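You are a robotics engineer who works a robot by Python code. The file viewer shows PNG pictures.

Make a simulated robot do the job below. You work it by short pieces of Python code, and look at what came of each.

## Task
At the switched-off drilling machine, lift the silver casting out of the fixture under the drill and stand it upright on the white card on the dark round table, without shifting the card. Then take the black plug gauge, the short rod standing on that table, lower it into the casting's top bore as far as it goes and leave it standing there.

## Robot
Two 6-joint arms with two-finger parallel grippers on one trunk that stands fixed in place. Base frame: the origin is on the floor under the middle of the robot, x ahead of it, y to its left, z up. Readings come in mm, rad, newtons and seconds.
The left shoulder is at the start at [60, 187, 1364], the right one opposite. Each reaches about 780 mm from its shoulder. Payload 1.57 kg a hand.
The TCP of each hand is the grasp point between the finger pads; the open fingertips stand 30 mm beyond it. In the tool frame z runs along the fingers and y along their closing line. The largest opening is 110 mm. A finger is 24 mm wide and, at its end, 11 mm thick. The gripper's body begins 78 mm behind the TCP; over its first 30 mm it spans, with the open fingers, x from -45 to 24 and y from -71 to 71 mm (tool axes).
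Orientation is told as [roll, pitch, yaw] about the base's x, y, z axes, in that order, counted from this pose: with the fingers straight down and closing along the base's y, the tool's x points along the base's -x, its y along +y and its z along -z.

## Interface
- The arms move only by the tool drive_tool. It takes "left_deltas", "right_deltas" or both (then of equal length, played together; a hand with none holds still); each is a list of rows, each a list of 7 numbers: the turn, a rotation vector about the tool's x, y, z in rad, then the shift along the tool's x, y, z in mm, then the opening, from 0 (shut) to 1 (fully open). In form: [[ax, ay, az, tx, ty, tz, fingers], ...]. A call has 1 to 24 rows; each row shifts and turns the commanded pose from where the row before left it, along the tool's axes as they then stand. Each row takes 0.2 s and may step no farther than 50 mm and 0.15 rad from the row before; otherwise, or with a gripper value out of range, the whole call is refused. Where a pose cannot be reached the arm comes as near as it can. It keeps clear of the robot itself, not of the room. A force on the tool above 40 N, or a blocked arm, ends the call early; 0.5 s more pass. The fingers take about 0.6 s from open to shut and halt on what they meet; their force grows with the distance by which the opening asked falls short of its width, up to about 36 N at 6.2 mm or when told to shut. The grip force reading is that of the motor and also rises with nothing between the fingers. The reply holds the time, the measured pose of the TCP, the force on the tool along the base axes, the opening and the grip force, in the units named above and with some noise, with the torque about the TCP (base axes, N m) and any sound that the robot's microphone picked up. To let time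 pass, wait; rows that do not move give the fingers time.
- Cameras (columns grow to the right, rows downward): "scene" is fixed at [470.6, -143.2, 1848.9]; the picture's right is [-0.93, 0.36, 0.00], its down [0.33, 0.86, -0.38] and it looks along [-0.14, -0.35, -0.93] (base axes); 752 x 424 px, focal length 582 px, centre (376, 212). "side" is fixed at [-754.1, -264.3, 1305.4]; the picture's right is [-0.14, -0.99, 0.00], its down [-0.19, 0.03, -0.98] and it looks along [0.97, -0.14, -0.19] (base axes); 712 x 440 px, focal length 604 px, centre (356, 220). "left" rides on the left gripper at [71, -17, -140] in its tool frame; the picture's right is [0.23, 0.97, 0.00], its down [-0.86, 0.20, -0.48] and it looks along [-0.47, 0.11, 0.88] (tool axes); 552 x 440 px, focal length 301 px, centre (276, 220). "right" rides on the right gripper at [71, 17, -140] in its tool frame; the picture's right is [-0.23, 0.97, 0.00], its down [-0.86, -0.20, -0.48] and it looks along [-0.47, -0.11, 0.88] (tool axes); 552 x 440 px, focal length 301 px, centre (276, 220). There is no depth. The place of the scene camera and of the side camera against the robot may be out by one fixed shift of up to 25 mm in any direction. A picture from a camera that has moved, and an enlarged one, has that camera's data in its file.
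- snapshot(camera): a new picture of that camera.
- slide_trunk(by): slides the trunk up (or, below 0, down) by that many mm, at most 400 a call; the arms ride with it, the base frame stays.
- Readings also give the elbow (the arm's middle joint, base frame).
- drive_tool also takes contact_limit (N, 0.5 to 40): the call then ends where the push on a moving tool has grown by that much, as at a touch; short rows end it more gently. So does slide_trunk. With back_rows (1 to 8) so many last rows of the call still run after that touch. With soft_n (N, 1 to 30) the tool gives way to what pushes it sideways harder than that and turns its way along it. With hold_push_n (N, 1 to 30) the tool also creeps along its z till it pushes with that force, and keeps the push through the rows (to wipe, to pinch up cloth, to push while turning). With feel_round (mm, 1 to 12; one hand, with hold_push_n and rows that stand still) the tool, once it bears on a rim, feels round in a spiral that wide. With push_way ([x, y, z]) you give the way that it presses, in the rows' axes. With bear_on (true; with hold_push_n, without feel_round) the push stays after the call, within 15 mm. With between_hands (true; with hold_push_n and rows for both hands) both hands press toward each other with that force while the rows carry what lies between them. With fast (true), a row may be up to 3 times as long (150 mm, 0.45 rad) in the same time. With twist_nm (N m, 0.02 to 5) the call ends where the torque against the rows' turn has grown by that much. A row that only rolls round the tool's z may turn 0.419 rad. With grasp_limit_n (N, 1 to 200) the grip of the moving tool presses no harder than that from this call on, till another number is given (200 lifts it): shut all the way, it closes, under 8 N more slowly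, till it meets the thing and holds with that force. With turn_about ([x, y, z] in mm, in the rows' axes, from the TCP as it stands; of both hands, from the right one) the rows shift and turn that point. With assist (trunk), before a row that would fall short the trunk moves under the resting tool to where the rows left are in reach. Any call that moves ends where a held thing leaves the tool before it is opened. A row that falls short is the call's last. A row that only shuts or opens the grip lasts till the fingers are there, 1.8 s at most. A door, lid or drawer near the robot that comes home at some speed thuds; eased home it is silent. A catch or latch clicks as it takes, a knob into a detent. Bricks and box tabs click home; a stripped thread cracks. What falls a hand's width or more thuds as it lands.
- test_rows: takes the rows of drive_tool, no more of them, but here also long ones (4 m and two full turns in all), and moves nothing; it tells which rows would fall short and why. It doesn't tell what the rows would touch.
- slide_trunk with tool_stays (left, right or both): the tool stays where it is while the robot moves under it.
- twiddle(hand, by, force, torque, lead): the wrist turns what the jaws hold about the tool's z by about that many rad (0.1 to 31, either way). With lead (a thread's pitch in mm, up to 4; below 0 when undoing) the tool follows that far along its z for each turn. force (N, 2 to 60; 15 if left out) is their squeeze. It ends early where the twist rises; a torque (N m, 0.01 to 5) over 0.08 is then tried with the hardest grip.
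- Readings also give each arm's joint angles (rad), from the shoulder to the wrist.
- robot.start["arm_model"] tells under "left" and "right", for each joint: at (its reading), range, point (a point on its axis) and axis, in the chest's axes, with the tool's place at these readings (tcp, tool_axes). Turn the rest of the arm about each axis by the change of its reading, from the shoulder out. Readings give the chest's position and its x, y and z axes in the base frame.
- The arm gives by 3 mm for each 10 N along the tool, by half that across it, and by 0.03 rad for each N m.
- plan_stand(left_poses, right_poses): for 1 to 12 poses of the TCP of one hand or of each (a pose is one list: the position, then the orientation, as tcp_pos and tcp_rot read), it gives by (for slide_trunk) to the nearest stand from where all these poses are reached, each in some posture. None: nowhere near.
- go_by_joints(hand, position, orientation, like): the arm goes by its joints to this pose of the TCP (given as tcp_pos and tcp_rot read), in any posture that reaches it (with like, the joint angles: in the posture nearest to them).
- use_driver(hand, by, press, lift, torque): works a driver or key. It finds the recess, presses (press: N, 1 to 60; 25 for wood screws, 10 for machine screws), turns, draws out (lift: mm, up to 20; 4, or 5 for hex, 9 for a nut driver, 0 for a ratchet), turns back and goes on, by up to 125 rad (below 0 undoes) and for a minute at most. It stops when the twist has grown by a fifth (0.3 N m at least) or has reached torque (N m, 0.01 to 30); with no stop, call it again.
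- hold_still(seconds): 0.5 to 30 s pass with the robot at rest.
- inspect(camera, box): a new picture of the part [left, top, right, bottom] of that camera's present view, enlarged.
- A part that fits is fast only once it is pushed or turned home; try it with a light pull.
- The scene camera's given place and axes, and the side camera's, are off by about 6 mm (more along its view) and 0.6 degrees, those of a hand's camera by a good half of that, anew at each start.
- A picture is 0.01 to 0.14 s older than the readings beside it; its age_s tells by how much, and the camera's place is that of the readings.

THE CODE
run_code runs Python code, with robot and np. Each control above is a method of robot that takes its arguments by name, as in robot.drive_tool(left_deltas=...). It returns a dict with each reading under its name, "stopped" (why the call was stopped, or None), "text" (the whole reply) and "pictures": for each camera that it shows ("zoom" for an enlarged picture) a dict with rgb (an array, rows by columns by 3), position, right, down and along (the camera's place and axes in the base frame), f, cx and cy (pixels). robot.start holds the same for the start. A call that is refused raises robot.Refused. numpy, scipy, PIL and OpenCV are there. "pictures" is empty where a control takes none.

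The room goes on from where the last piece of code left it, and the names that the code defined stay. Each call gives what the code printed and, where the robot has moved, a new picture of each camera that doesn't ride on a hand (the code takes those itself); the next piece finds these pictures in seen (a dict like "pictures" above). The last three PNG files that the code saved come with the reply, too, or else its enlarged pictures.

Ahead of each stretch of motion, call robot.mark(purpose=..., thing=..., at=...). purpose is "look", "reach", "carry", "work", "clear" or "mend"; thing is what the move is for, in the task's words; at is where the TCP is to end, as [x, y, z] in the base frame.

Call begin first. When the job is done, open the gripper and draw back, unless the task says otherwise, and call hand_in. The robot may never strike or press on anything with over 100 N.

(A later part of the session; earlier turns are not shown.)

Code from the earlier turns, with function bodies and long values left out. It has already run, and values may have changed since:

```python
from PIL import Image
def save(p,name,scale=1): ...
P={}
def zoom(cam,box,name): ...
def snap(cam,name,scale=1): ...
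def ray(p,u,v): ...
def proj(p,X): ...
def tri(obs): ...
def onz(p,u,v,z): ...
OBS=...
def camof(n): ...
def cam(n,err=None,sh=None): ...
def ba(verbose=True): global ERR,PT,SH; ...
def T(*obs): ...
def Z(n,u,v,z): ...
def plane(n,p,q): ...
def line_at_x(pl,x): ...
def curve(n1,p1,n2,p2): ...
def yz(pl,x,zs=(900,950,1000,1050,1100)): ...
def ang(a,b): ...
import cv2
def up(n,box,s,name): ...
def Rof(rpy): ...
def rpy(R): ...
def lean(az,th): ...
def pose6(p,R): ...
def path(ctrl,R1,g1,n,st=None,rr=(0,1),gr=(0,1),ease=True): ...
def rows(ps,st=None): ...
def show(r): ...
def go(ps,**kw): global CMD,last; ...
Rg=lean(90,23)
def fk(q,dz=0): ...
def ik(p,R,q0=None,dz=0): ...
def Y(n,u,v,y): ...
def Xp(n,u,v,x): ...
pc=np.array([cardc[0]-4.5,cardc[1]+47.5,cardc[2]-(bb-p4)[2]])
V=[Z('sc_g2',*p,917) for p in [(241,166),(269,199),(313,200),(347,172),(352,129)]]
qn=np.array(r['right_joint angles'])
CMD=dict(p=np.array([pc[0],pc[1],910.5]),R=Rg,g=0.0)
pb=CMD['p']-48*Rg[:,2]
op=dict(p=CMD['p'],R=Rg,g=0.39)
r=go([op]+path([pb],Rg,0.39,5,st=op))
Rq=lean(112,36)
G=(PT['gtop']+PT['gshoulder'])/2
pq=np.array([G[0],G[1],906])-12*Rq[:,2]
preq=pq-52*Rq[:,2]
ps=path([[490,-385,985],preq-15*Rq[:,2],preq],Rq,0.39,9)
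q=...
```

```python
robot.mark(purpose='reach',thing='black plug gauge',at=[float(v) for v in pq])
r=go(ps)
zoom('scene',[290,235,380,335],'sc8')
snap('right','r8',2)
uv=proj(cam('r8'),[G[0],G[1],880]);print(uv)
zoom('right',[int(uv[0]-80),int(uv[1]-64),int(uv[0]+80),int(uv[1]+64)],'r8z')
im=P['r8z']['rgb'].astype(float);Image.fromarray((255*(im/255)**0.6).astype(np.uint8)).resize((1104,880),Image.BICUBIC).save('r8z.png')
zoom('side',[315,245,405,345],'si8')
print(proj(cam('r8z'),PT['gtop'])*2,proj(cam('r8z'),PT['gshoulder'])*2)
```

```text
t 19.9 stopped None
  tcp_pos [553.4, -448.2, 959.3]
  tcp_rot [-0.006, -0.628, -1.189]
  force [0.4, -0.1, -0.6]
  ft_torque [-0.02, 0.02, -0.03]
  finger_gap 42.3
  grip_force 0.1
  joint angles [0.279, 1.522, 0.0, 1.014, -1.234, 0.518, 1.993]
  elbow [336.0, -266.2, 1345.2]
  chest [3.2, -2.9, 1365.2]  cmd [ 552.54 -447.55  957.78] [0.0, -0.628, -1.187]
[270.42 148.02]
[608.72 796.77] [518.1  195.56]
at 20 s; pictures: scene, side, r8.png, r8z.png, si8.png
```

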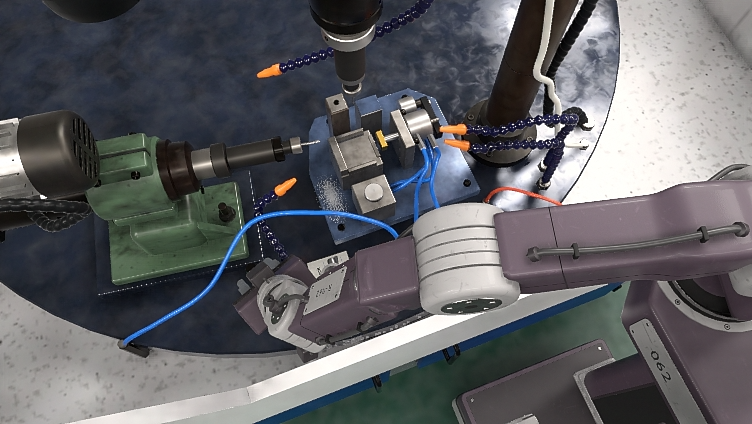

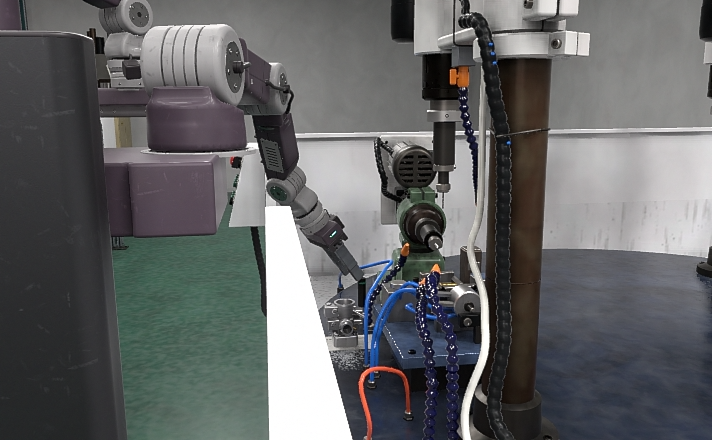

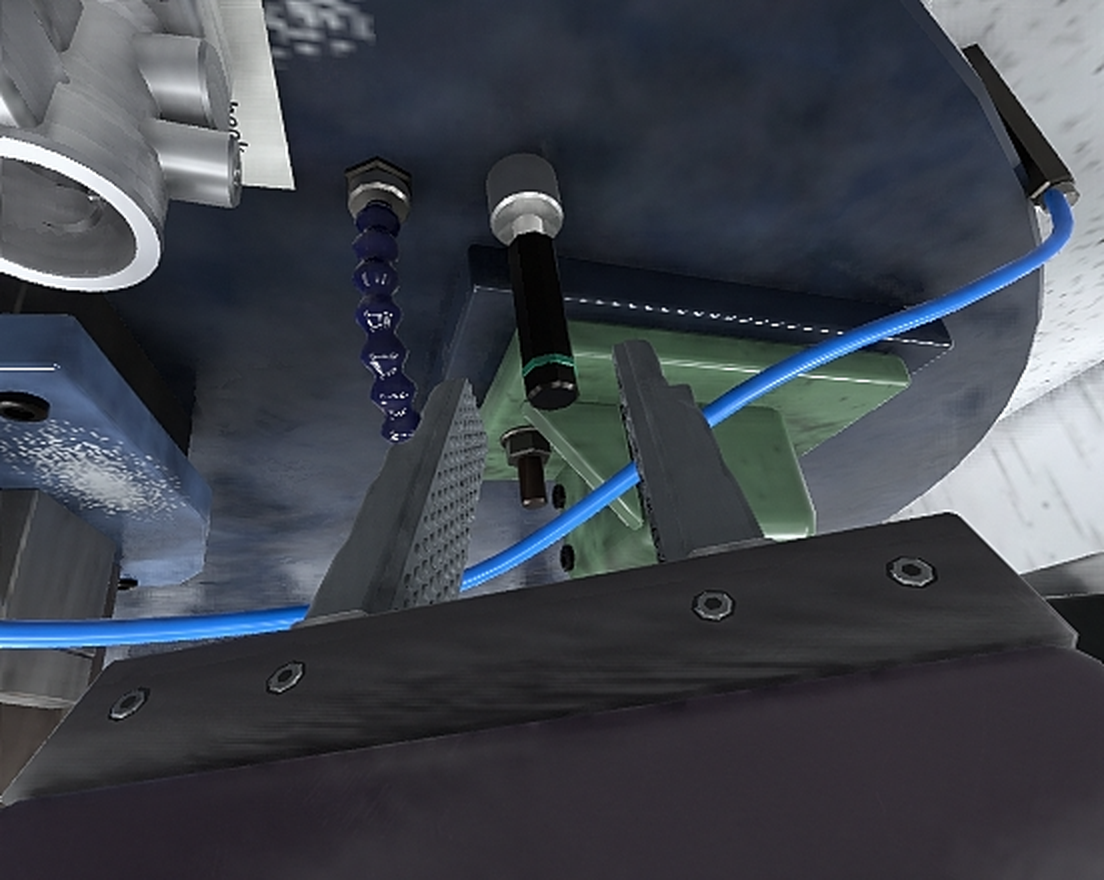

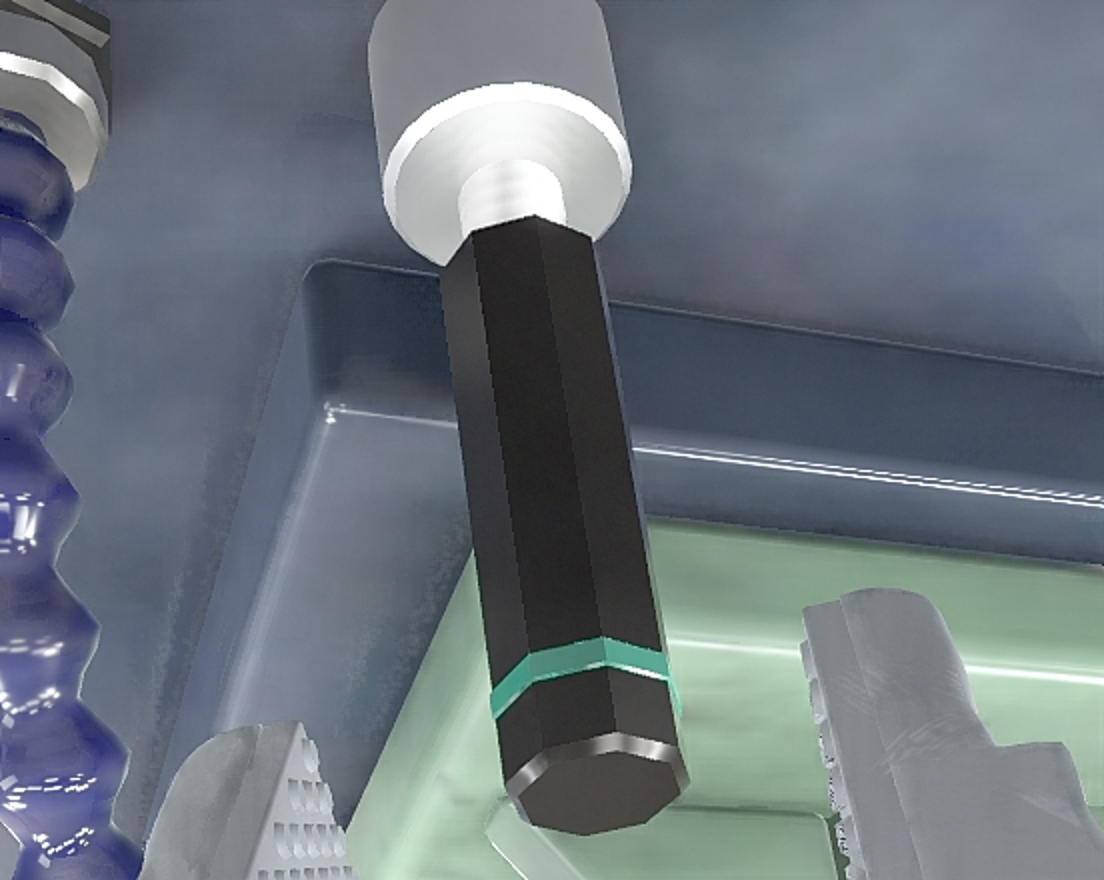

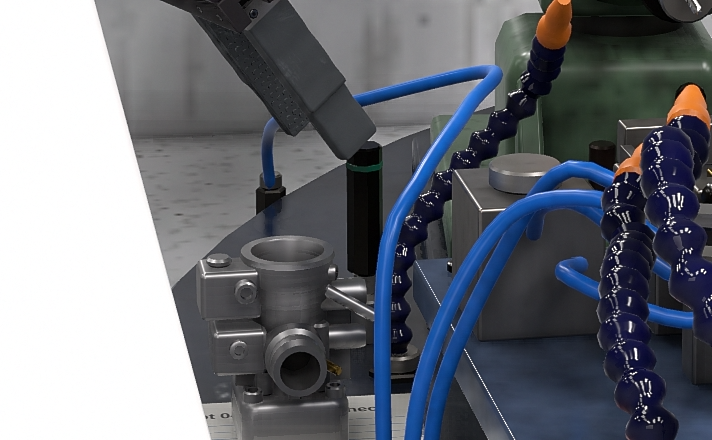

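```python
OBS['gtop'].append(('r8z',299,396.5));OBS['gshoulder'].append(('r8z',254,91.5));OBS['c1'].append(('r8',147.7,95))
ba(False);print({k:PT[k] for k in ['gtop','gshoulder','bore2']})
G=(PT['gtop']+PT['gshoulder'])/2
pq=np.array([G[0],G[1],906])-12*Rq[:,2]
robot.mark(purpose='reach',thing='black plug gauge',at=[float(v) for v in pq])
r=go(path([pq+[-0.6,0,0]],Rq,0.32,6))
zoom('right',[190,90,370,300],'r9z')
zoom('side',[315,245,405,345],'si9')
p9=np.array(r['right_tcp_pos']);R9=Rof(r['right_tcp_rot']);print(R9.T@(np.r_[G[:2],906]-p9),R9[2])
```

```text
{'gtop': array([ 565.59, -482.79,  924.48]), 'gshoulder': array([ 565.66, -482.1 ,  843.36]), 'bore2': array([ 440.91, -425.34,  911.1 ])}
t 21.5 stopped None
  tcp_pos [563.5, -477.4, 915.5]
  tcp_rot [-0.003, -0.628, -1.191]
  force [-0.6, 0.6, -0.5]
  ft_torque [0.01, 0.0, -0.03]
  finger_gap 36.1
  grip_force 0.1
  joint angles [0.332, 1.826, 0.0, 0.494, -0.932, 0.59, 1.595]
  elbow [314.1, -273.2, 1259.2]
  chest [3.0, -2.9, 1365.2]  cmd [ 562.38 -475.91  915.71] [0.0, -0.628, -1.187]
[ 1.15  0.14 10.9 ] [-0.59 -0.   -0.81]
at 22 s; pictures: scene, side, r9z.png, si9.png
```

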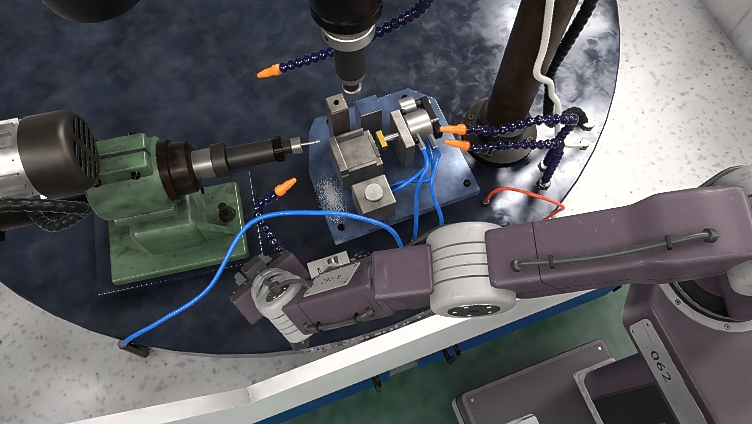

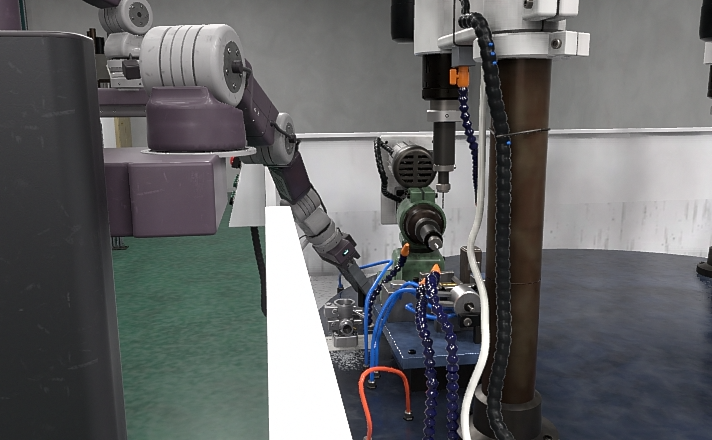

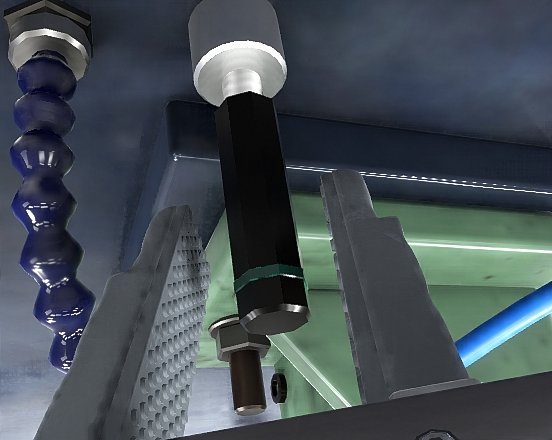

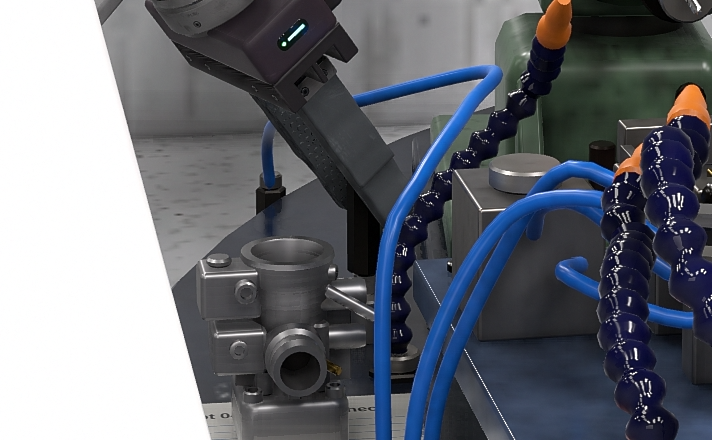

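```python
print(proj(cam('r9z'),PT['gtop']),proj(cam('r9z'),PT['gshoulder']))
r=go([dict(p=CMD['p'],R=Rq,g=0.0)])
zoom('right',[190,90,370,300],'r10z')
zoom('side',[315,245,405,345],'si10')
p10=np.array(r['right_tcp_pos']);R10=Rof(r['right_tcp_rot'])
```

```text
[273.4  318.28] [238.96  74.27]
t 22.3 stopped None
  tcp_pos [564.5, -476.8, 915.7]
  tcp_rot [0.0, -0.627, -1.189]
  force [-0.1, 0.2, 1.7]
  ft_torque [0.05, -0.06, -0.01]
  finger_gap 17.1
  grip_force 36.6
  joint angles [0.332, 1.834, 0.0, 0.471, -0.915, 0.597, 1.574]
  elbow [311.7, -275.0, 1256.0]
  chest [2.7, -2.5, 1365.2]  cmd [ 562.38 -475.91  915.71] [0.0, -0.628, -1.187]
at 22 s; pictures: scene, side, r10z.png, si10.png
```

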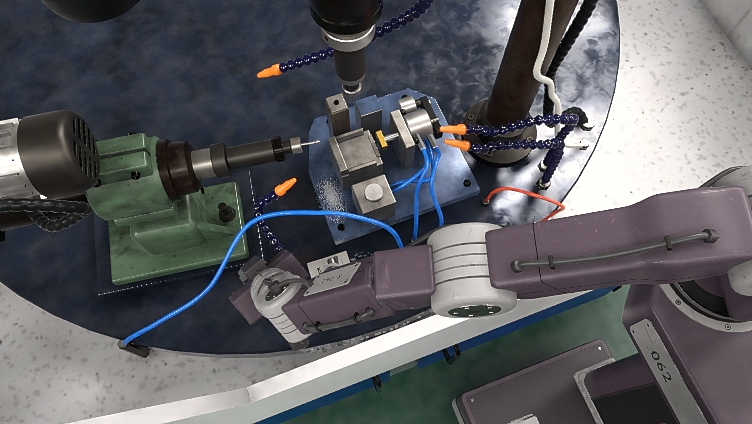

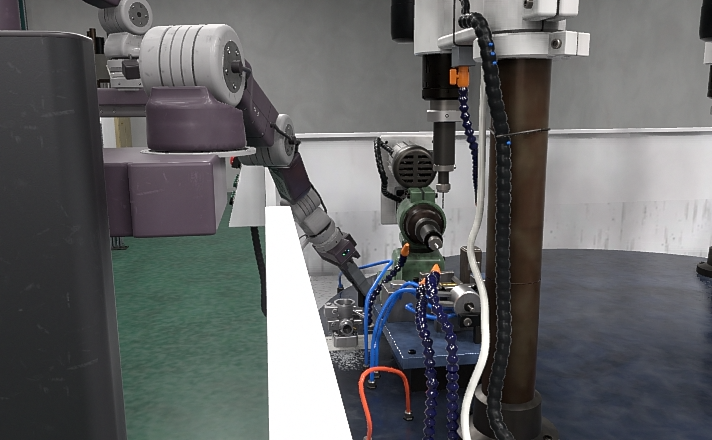

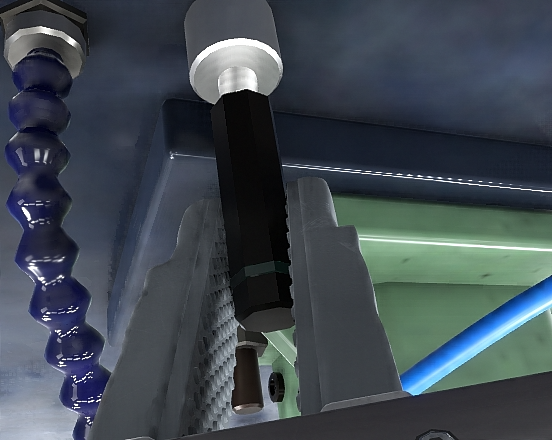

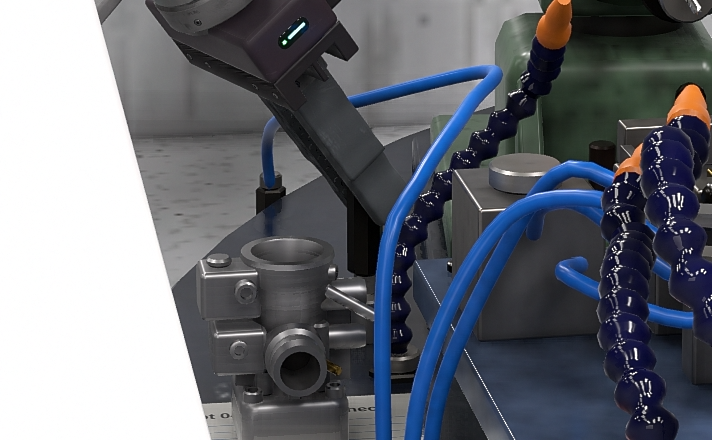

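```python
gb=R10.T@(np.array([G[0],G[1],823.3])-p10);gb[1]=0;print('gauge bottom in tool',gb)
Rb=lean(95,36);B=PT['bore2'].copy()
ph=B+[0,0,10]-Rb@gb
ps=path([[561,-472,985],[535,-442,1036],[452,-420,1040],ph],Rb,0.0,14,rr=(0.2,0.9))
for s in ps: print(s['p']+s['R']@gb)
t=robot.test_rows(right_deltas=rows(ps+[dict(p=ph-[0,0,40],R=Rb,g=0)]))['text'];print(t)
assert t.startswith('every')
robot.mark(purpose='carry',thing='black plug gauge',at=[float(v) for v in ph-[0,0,37]])
r=go(ps)
zoom('scene',[290,235,380,335],'sc11')
zoom('right',[200,40,330,170],'r11z')
zoom('side',[310,235,390,335],'si11')
```

```text
gauge bottom in tool [49.63  0.   78.15]
[ 564.39 -480.86  829.98]
[ 563.97 -480.01  841.2 ]
[ 563.06 -478.51  856.15]
[ 561.27 -476.02  873.99]
[ 557.86 -471.92  893.67]
[ 551.79 -464.96  913.53]
[ 540.37 -454.78  930.17]
[ 522.39 -445.68  940.61]
[ 501.93 -438.76  945.04]
[ 482.04 -433.54  945.54]
[ 464.59 -429.39  942.28]
[ 451.53 -426.72  935.26]
[ 444.08 -425.59  926.98]
[ 440.91 -425.34  921.1 ]
every row is in reach
t 25.5 stopped None
  tcp_pos [441.1, -419.0, 1014.9]
  tcp_rot [0.002, -0.627, -1.486]
  force [0.7, -0.5, -2.8]
  ft_torque [0.02, -0.02, -0.01]
  finger_gap 17.1
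  grip_force 35.9
  joint angles [0.234, 1.171, 0.0, 1.693, -1.496, 0.595, 2.663]
  elbow [327.5, -251.4, 1446.0]
  chest [3.1, -2.9, 1365.2]  cmd [ 440.41 -419.58 1013.49] [0.0, -0.628, -1.484]
at 25 s; pictures: scene, side, sc11.png, r11z.png, si11.png
```

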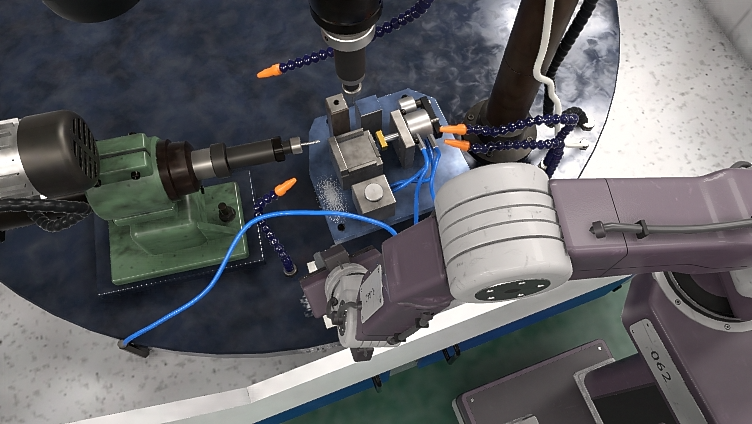

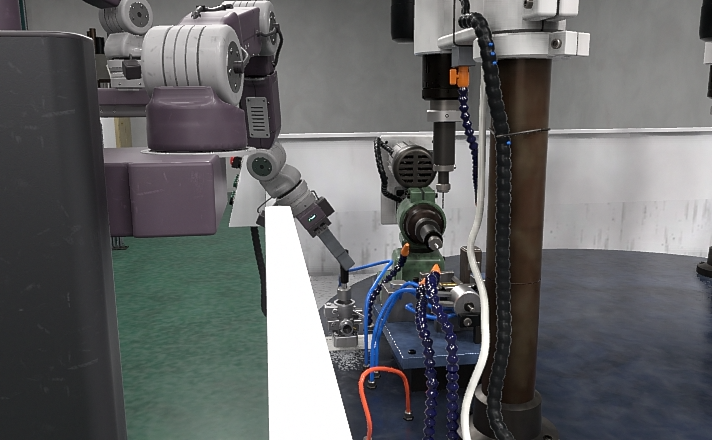

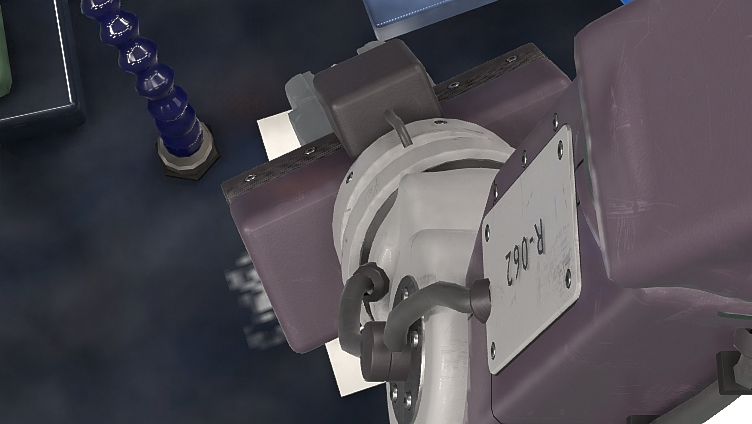

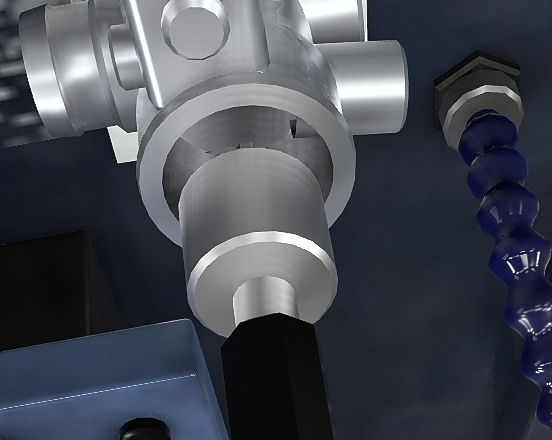

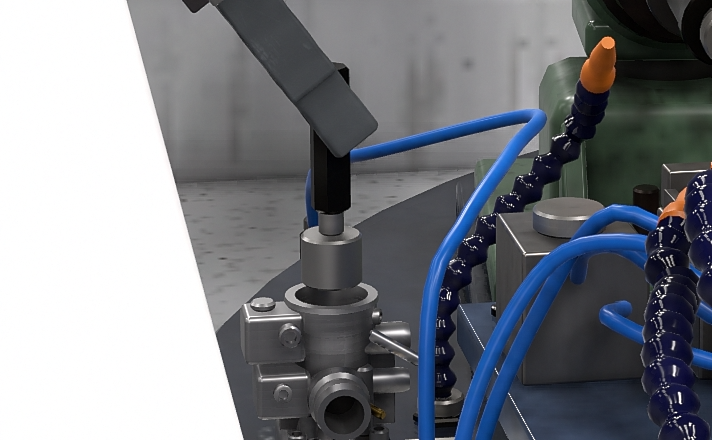

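```python
zoom('side',[320,270,372,322],'si11b')
b=T(('r11z',246,176),('si11',331.5,296));g=T(('r11z',262,289),('si11',331.5,232));print(b,g)
def circ(c,rad): a=np.linspace(0,2*np.pi,60);return np.array(c)+rad*np.c_[np.cos(a),np.sin(a),0*a]
def overlay(n,items,name,s=2):
    im=cv2.resize(P[n]['rgb'],None,fx=s,fy=s,interpolation=cv2.INTER_CUBIC).copy()
    for pts,col in items: cv2.polylines(im,[(proj(cam(n),pts)*s).round().astype(np.int32)],False,col,1)
    Image.fromarray(im).save(name)
it=[(circ(b[0],22),(255,0,0)),(circ(b[0],17.3),(255,0,0)),(circ(g[0]-[0,0,1],14.5),(0,255,0)),(circ(g[0]-[0,0,20],14.5),(0,255,0))]
overlay('r11z',it,'o1.png');overlay('si11b',it,'o2.png')
```

```text
(array([ 441.05, -425.7 ,  911.3 ]), [0.1, 0.1]) (array([ 440.96, -425.71,  942.59]), [0.3, 0.3])
at 25 s; pictures: si11b.png, o1.png, o2.png
```

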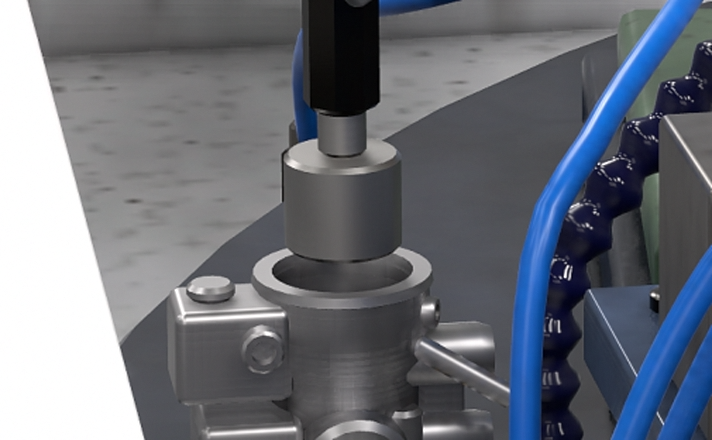

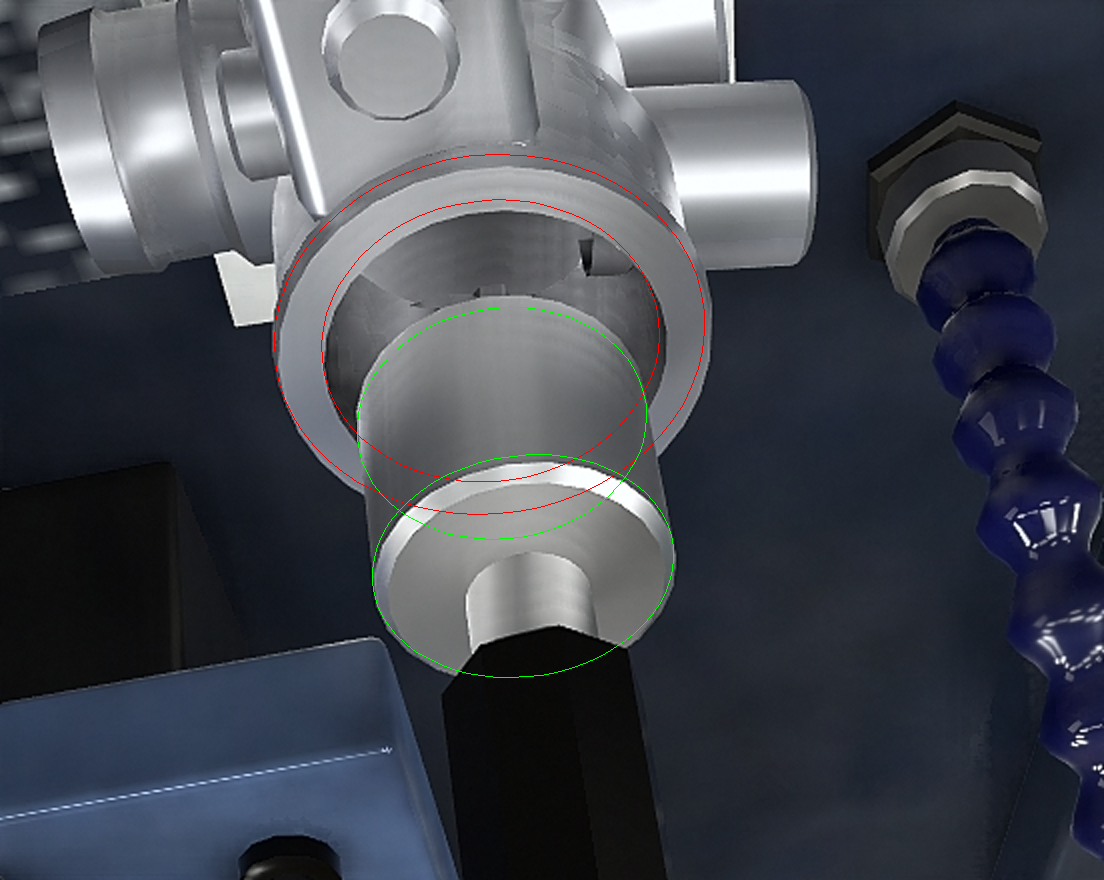

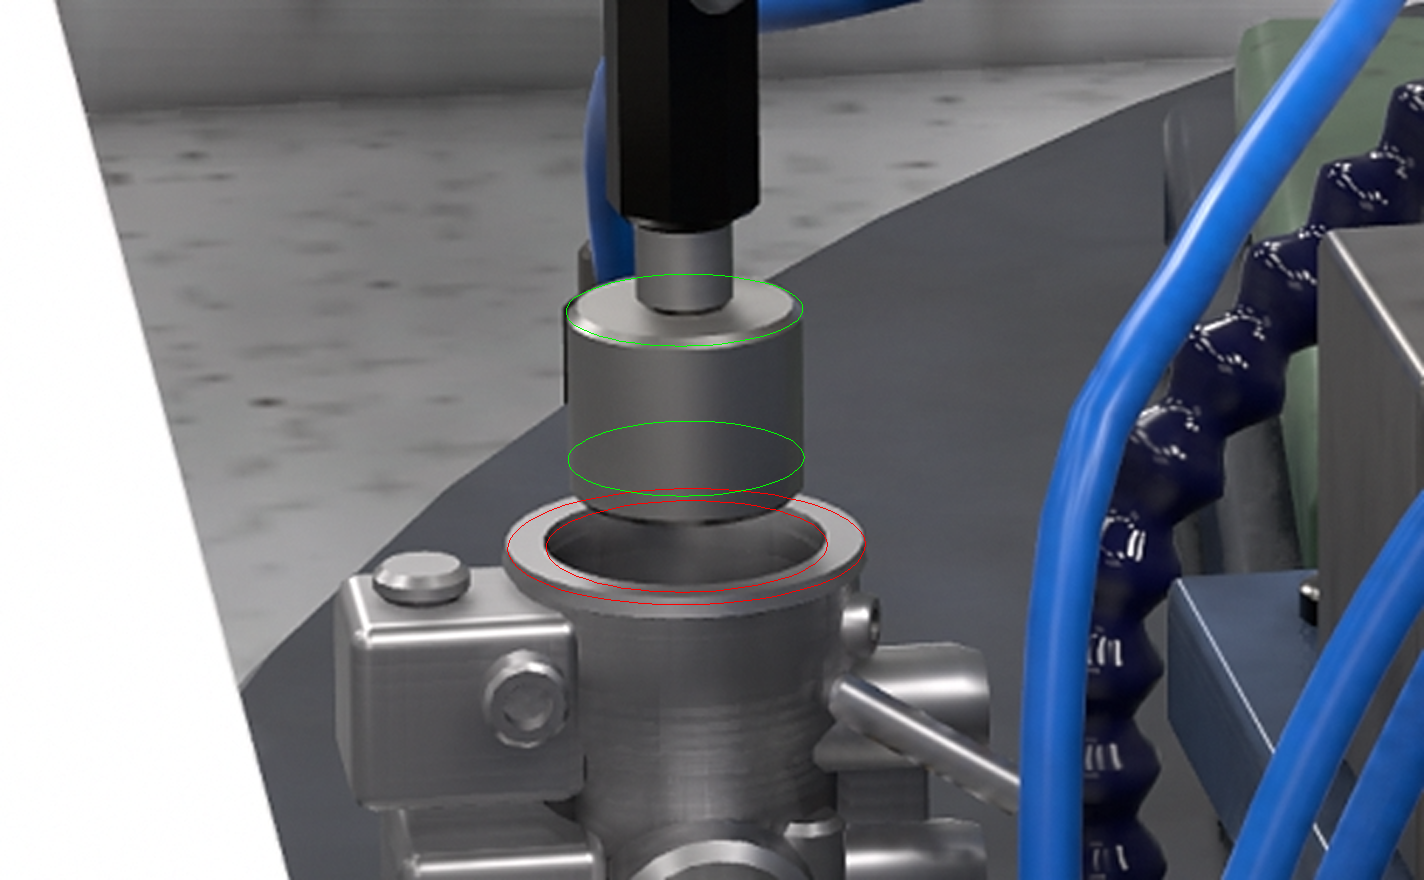

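```python
p11=np.array(r['right_tcp_pos'])
p0=CMD['p'].copy()
robot.mark(purpose='carry',thing='black plug gauge',at=[float(v) for v in p11-[0,0,36]])
ps=[dict(p=p0-[0,0,d],R=Rb,g=0.) for d in [3,7,11,15.5,20,24,27.5,30.5,32.5,34,35.3,36.5,37.7,39,40.3,41.6,43,44.5]]
r=go(ps,contact_limit=5)
print('went',p11-np.array(r['right_tcp_pos']))
zoom('right',[200,40,330,170],'r12z')
zoom('side',[320,270,372,322],'si12b')
zoom('side',[310,260,390,360],'si12')
```

```text
t 28.8 stopped stopped in row 14 (right hand): the force on the tool changed by as much as was asked; the commanded pose now lies on the row's line, as far along as the tool got
  tcp_pos [442.1, -418.7, 980.1]
  tcp_rot [0.0, -0.627, -1.486]
  force [0.6, 0.2, 1.0]
  ft_torque [0.03, 0.0, 0.0]
  finger_gap 17.1
  grip_force 35.9
  joint angles [0.237, 1.285, 0.0, 1.607, -1.539, 0.592, 2.712]
  elbow [337.0, -253.9, 1412.7]
  chest [2.3, -0.3, 1363.7]  cmd [ 442.1 -418.7  980.1] [0.0, -0.627, -1.486]
went [-1.  -0.3 34.8]
at 29 s; pictures: scene, side, r12z.png, si12b.png, si12.png
```

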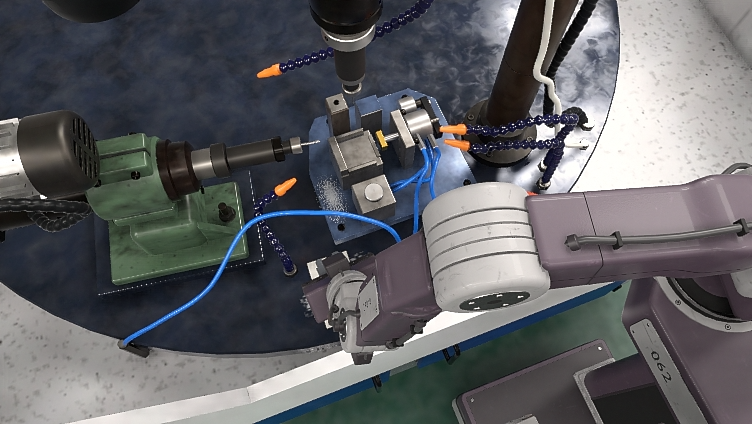

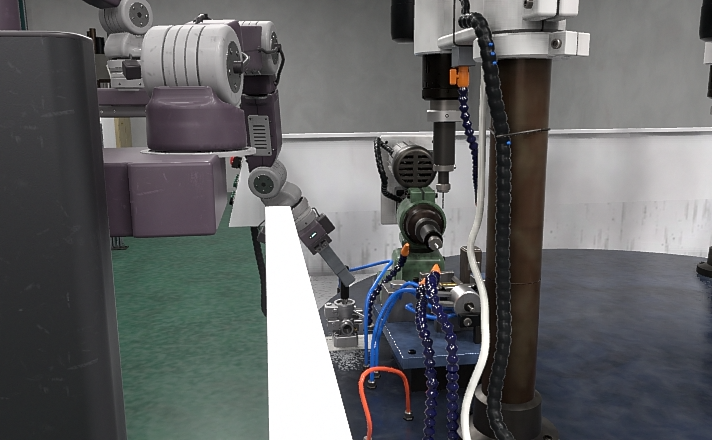

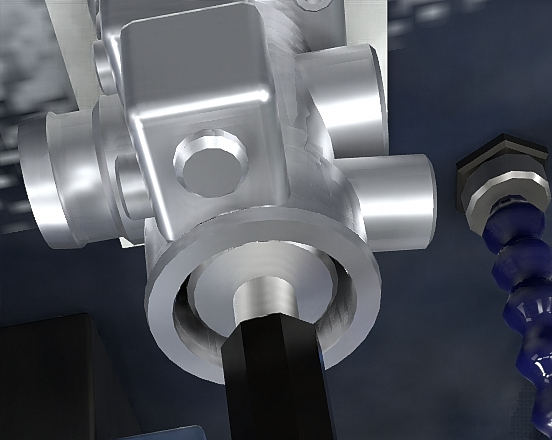

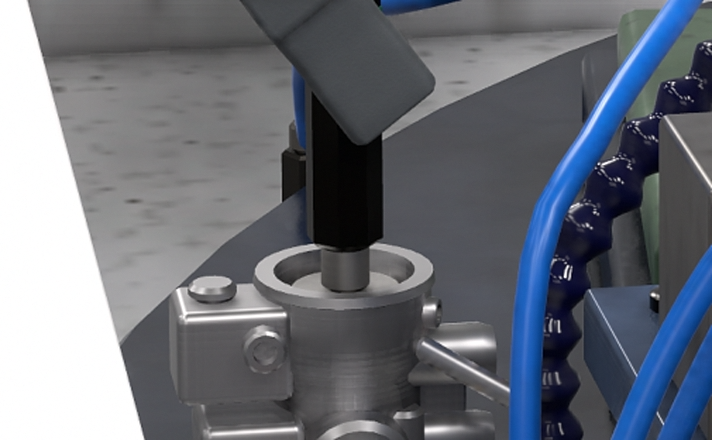

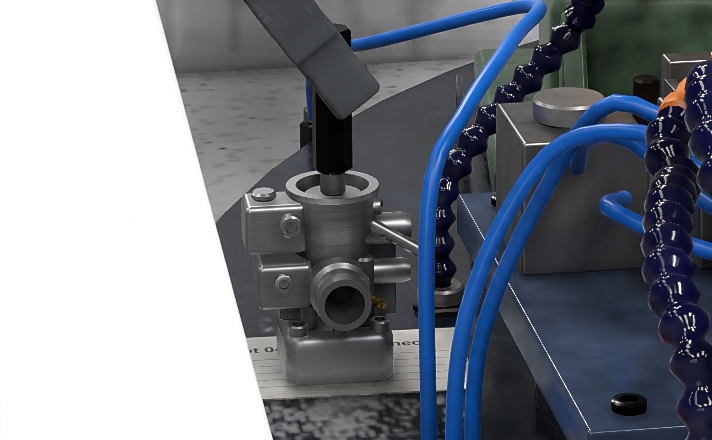

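```python
Rn=CMD['R'];pe=CMD['p']-60*Rn[:,2]+[0,15,60]
robot.mark(purpose='clear',thing='black plug gauge',at=[float(v) for v in pe])
op=dict(p=CMD['p'],R=Rn,g=0.5)
ps=[op]+path([CMD['p']-60*Rn[:,2],pe],Rn,1.0,8,st=op,gr=(0.0,0.8))
t=robot.test_rows(right_deltas=rows(ps))['text'];assert t.startswith('every'),t
r=go(ps)
zoom('right',[170,0,370,160],'r13z')
zoom('scene',[290,235,380,335],'sc13')
zoom('side',[310,260,390,360],'si13')
```

```text
t 31.4 stopped None
  tcp_pos [436.4, -369.6, 1086.8]
  tcp_rot [0.001, -0.628, -1.481]
  force [0.2, -0.2, 0.0]
  ft_torque [0.0, 0.03, -0.04]
  finger_gap 110.0
  grip_force 0.2
  joint angles [0.106, 0.925, 0.0, 1.871, -1.292, 0.644, 2.555]
  elbow [305.6, -215.7, 1508.0]
  chest [2.1, -0.3, 1363.7]  cmd [ 439.12 -368.62 1088.69] [0.0, -0.627, -1.486]
at 31 s; pictures: scene, side, r13z.png, sc13.png, si13.png
```

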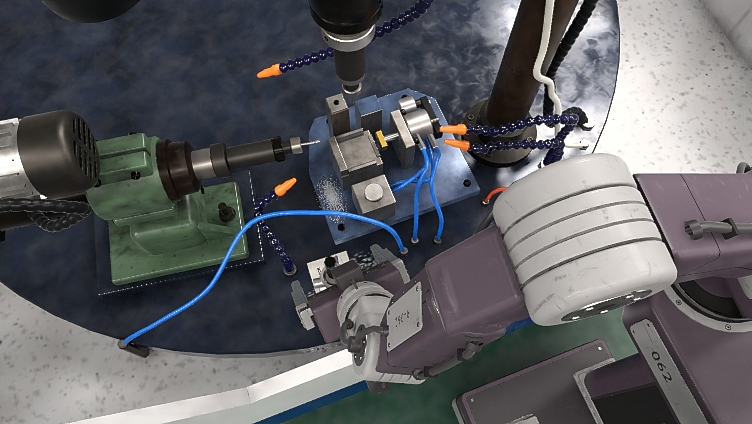

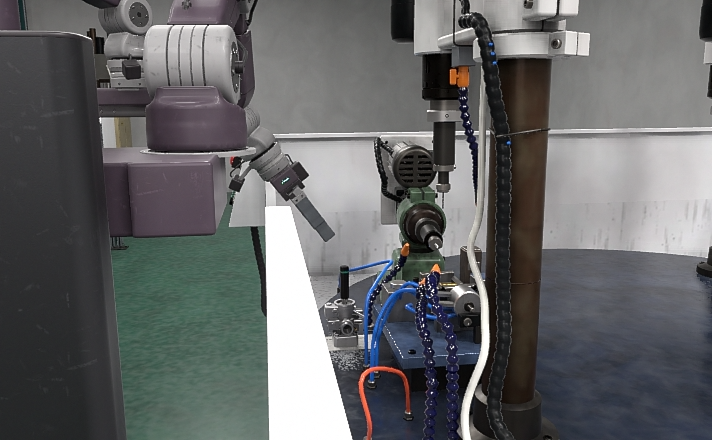

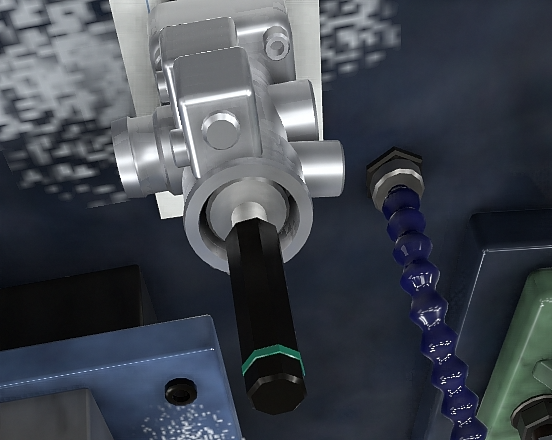

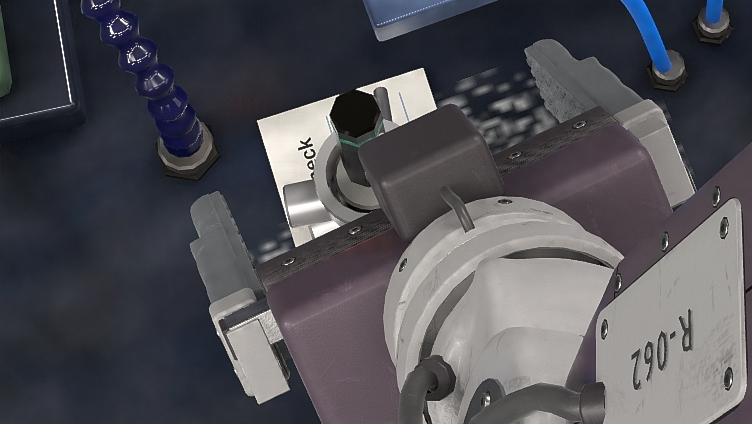

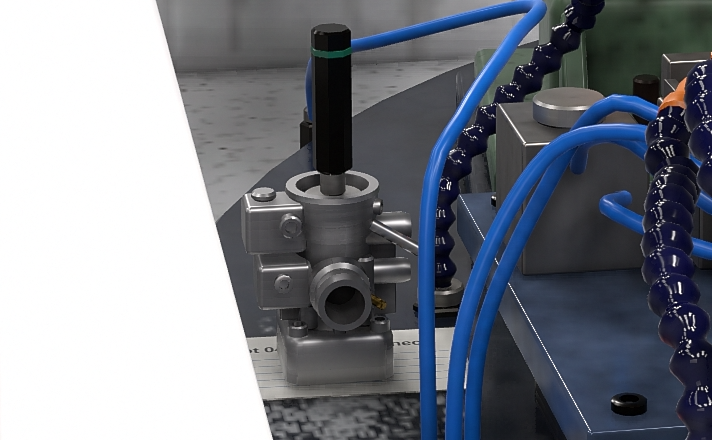

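```python
gt=T(('sc13',355,111),('si13',331,28),('r13z',278,398));print(gt)
rim=T(('si13',333,185),('r13z',248,217));print(rim)
print('gauge length',PT['gtop'][2]-PT['c1'][2],'depth in bore',rim[0][2]-(gt[0][2]-(PT['gtop'][2]-PT['c1'][2])))
print('card shift',Z('sc13',257,121,824)-Z('c',366,141,824),Z('sc13',423,68,824)-Z('c',494,101,824))
```

```text
(array([ 441.13, -426.66,  988.87]), [0.6, 0.7, 0.5])
(array([ 441.38, -425.78,  911.05]), [0.8, 0.8])
gauge length 101.53259922178404 depth in bore 23.711531702675188
card shift [0.14 0.56 0.  ] [0.17 0.07 0.  ]
at 31 s; pictures: none, as the robot has not moved
```

```python
topf=Xp('si11',333,66,441.1)[2]; botf=Xp('si11b',343,261,441.1-14)[2]; sh=Xp('si11b',342,156,441.1)[2]
top2=Xp('si13',331,28,441.1)[2]; rim2=Xp('si13',333,185,441.2)[2]
print('length',topf-botf,'head',sh-botf,'depth',rim2-(top2-(topf-botf)))
print('length when standing',Xp('si_g',342,70,565.6)[2]-Xp('si_g',342,268,565.6-14)[2])
print('depth from gap and travel',34.8-(botf-Xp('si11b',342,270,441.2)[2]))
```

```text
length 104.09082466117991 head 22.15760074589707 depth 27.170580969681964
length when standing 103.31726679756935
depth from gap and travel 27.70349523559166
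at 31 s; pictures: none, as the robot has not moved
```

Request:
hand_in()

```text
Handed in.
```

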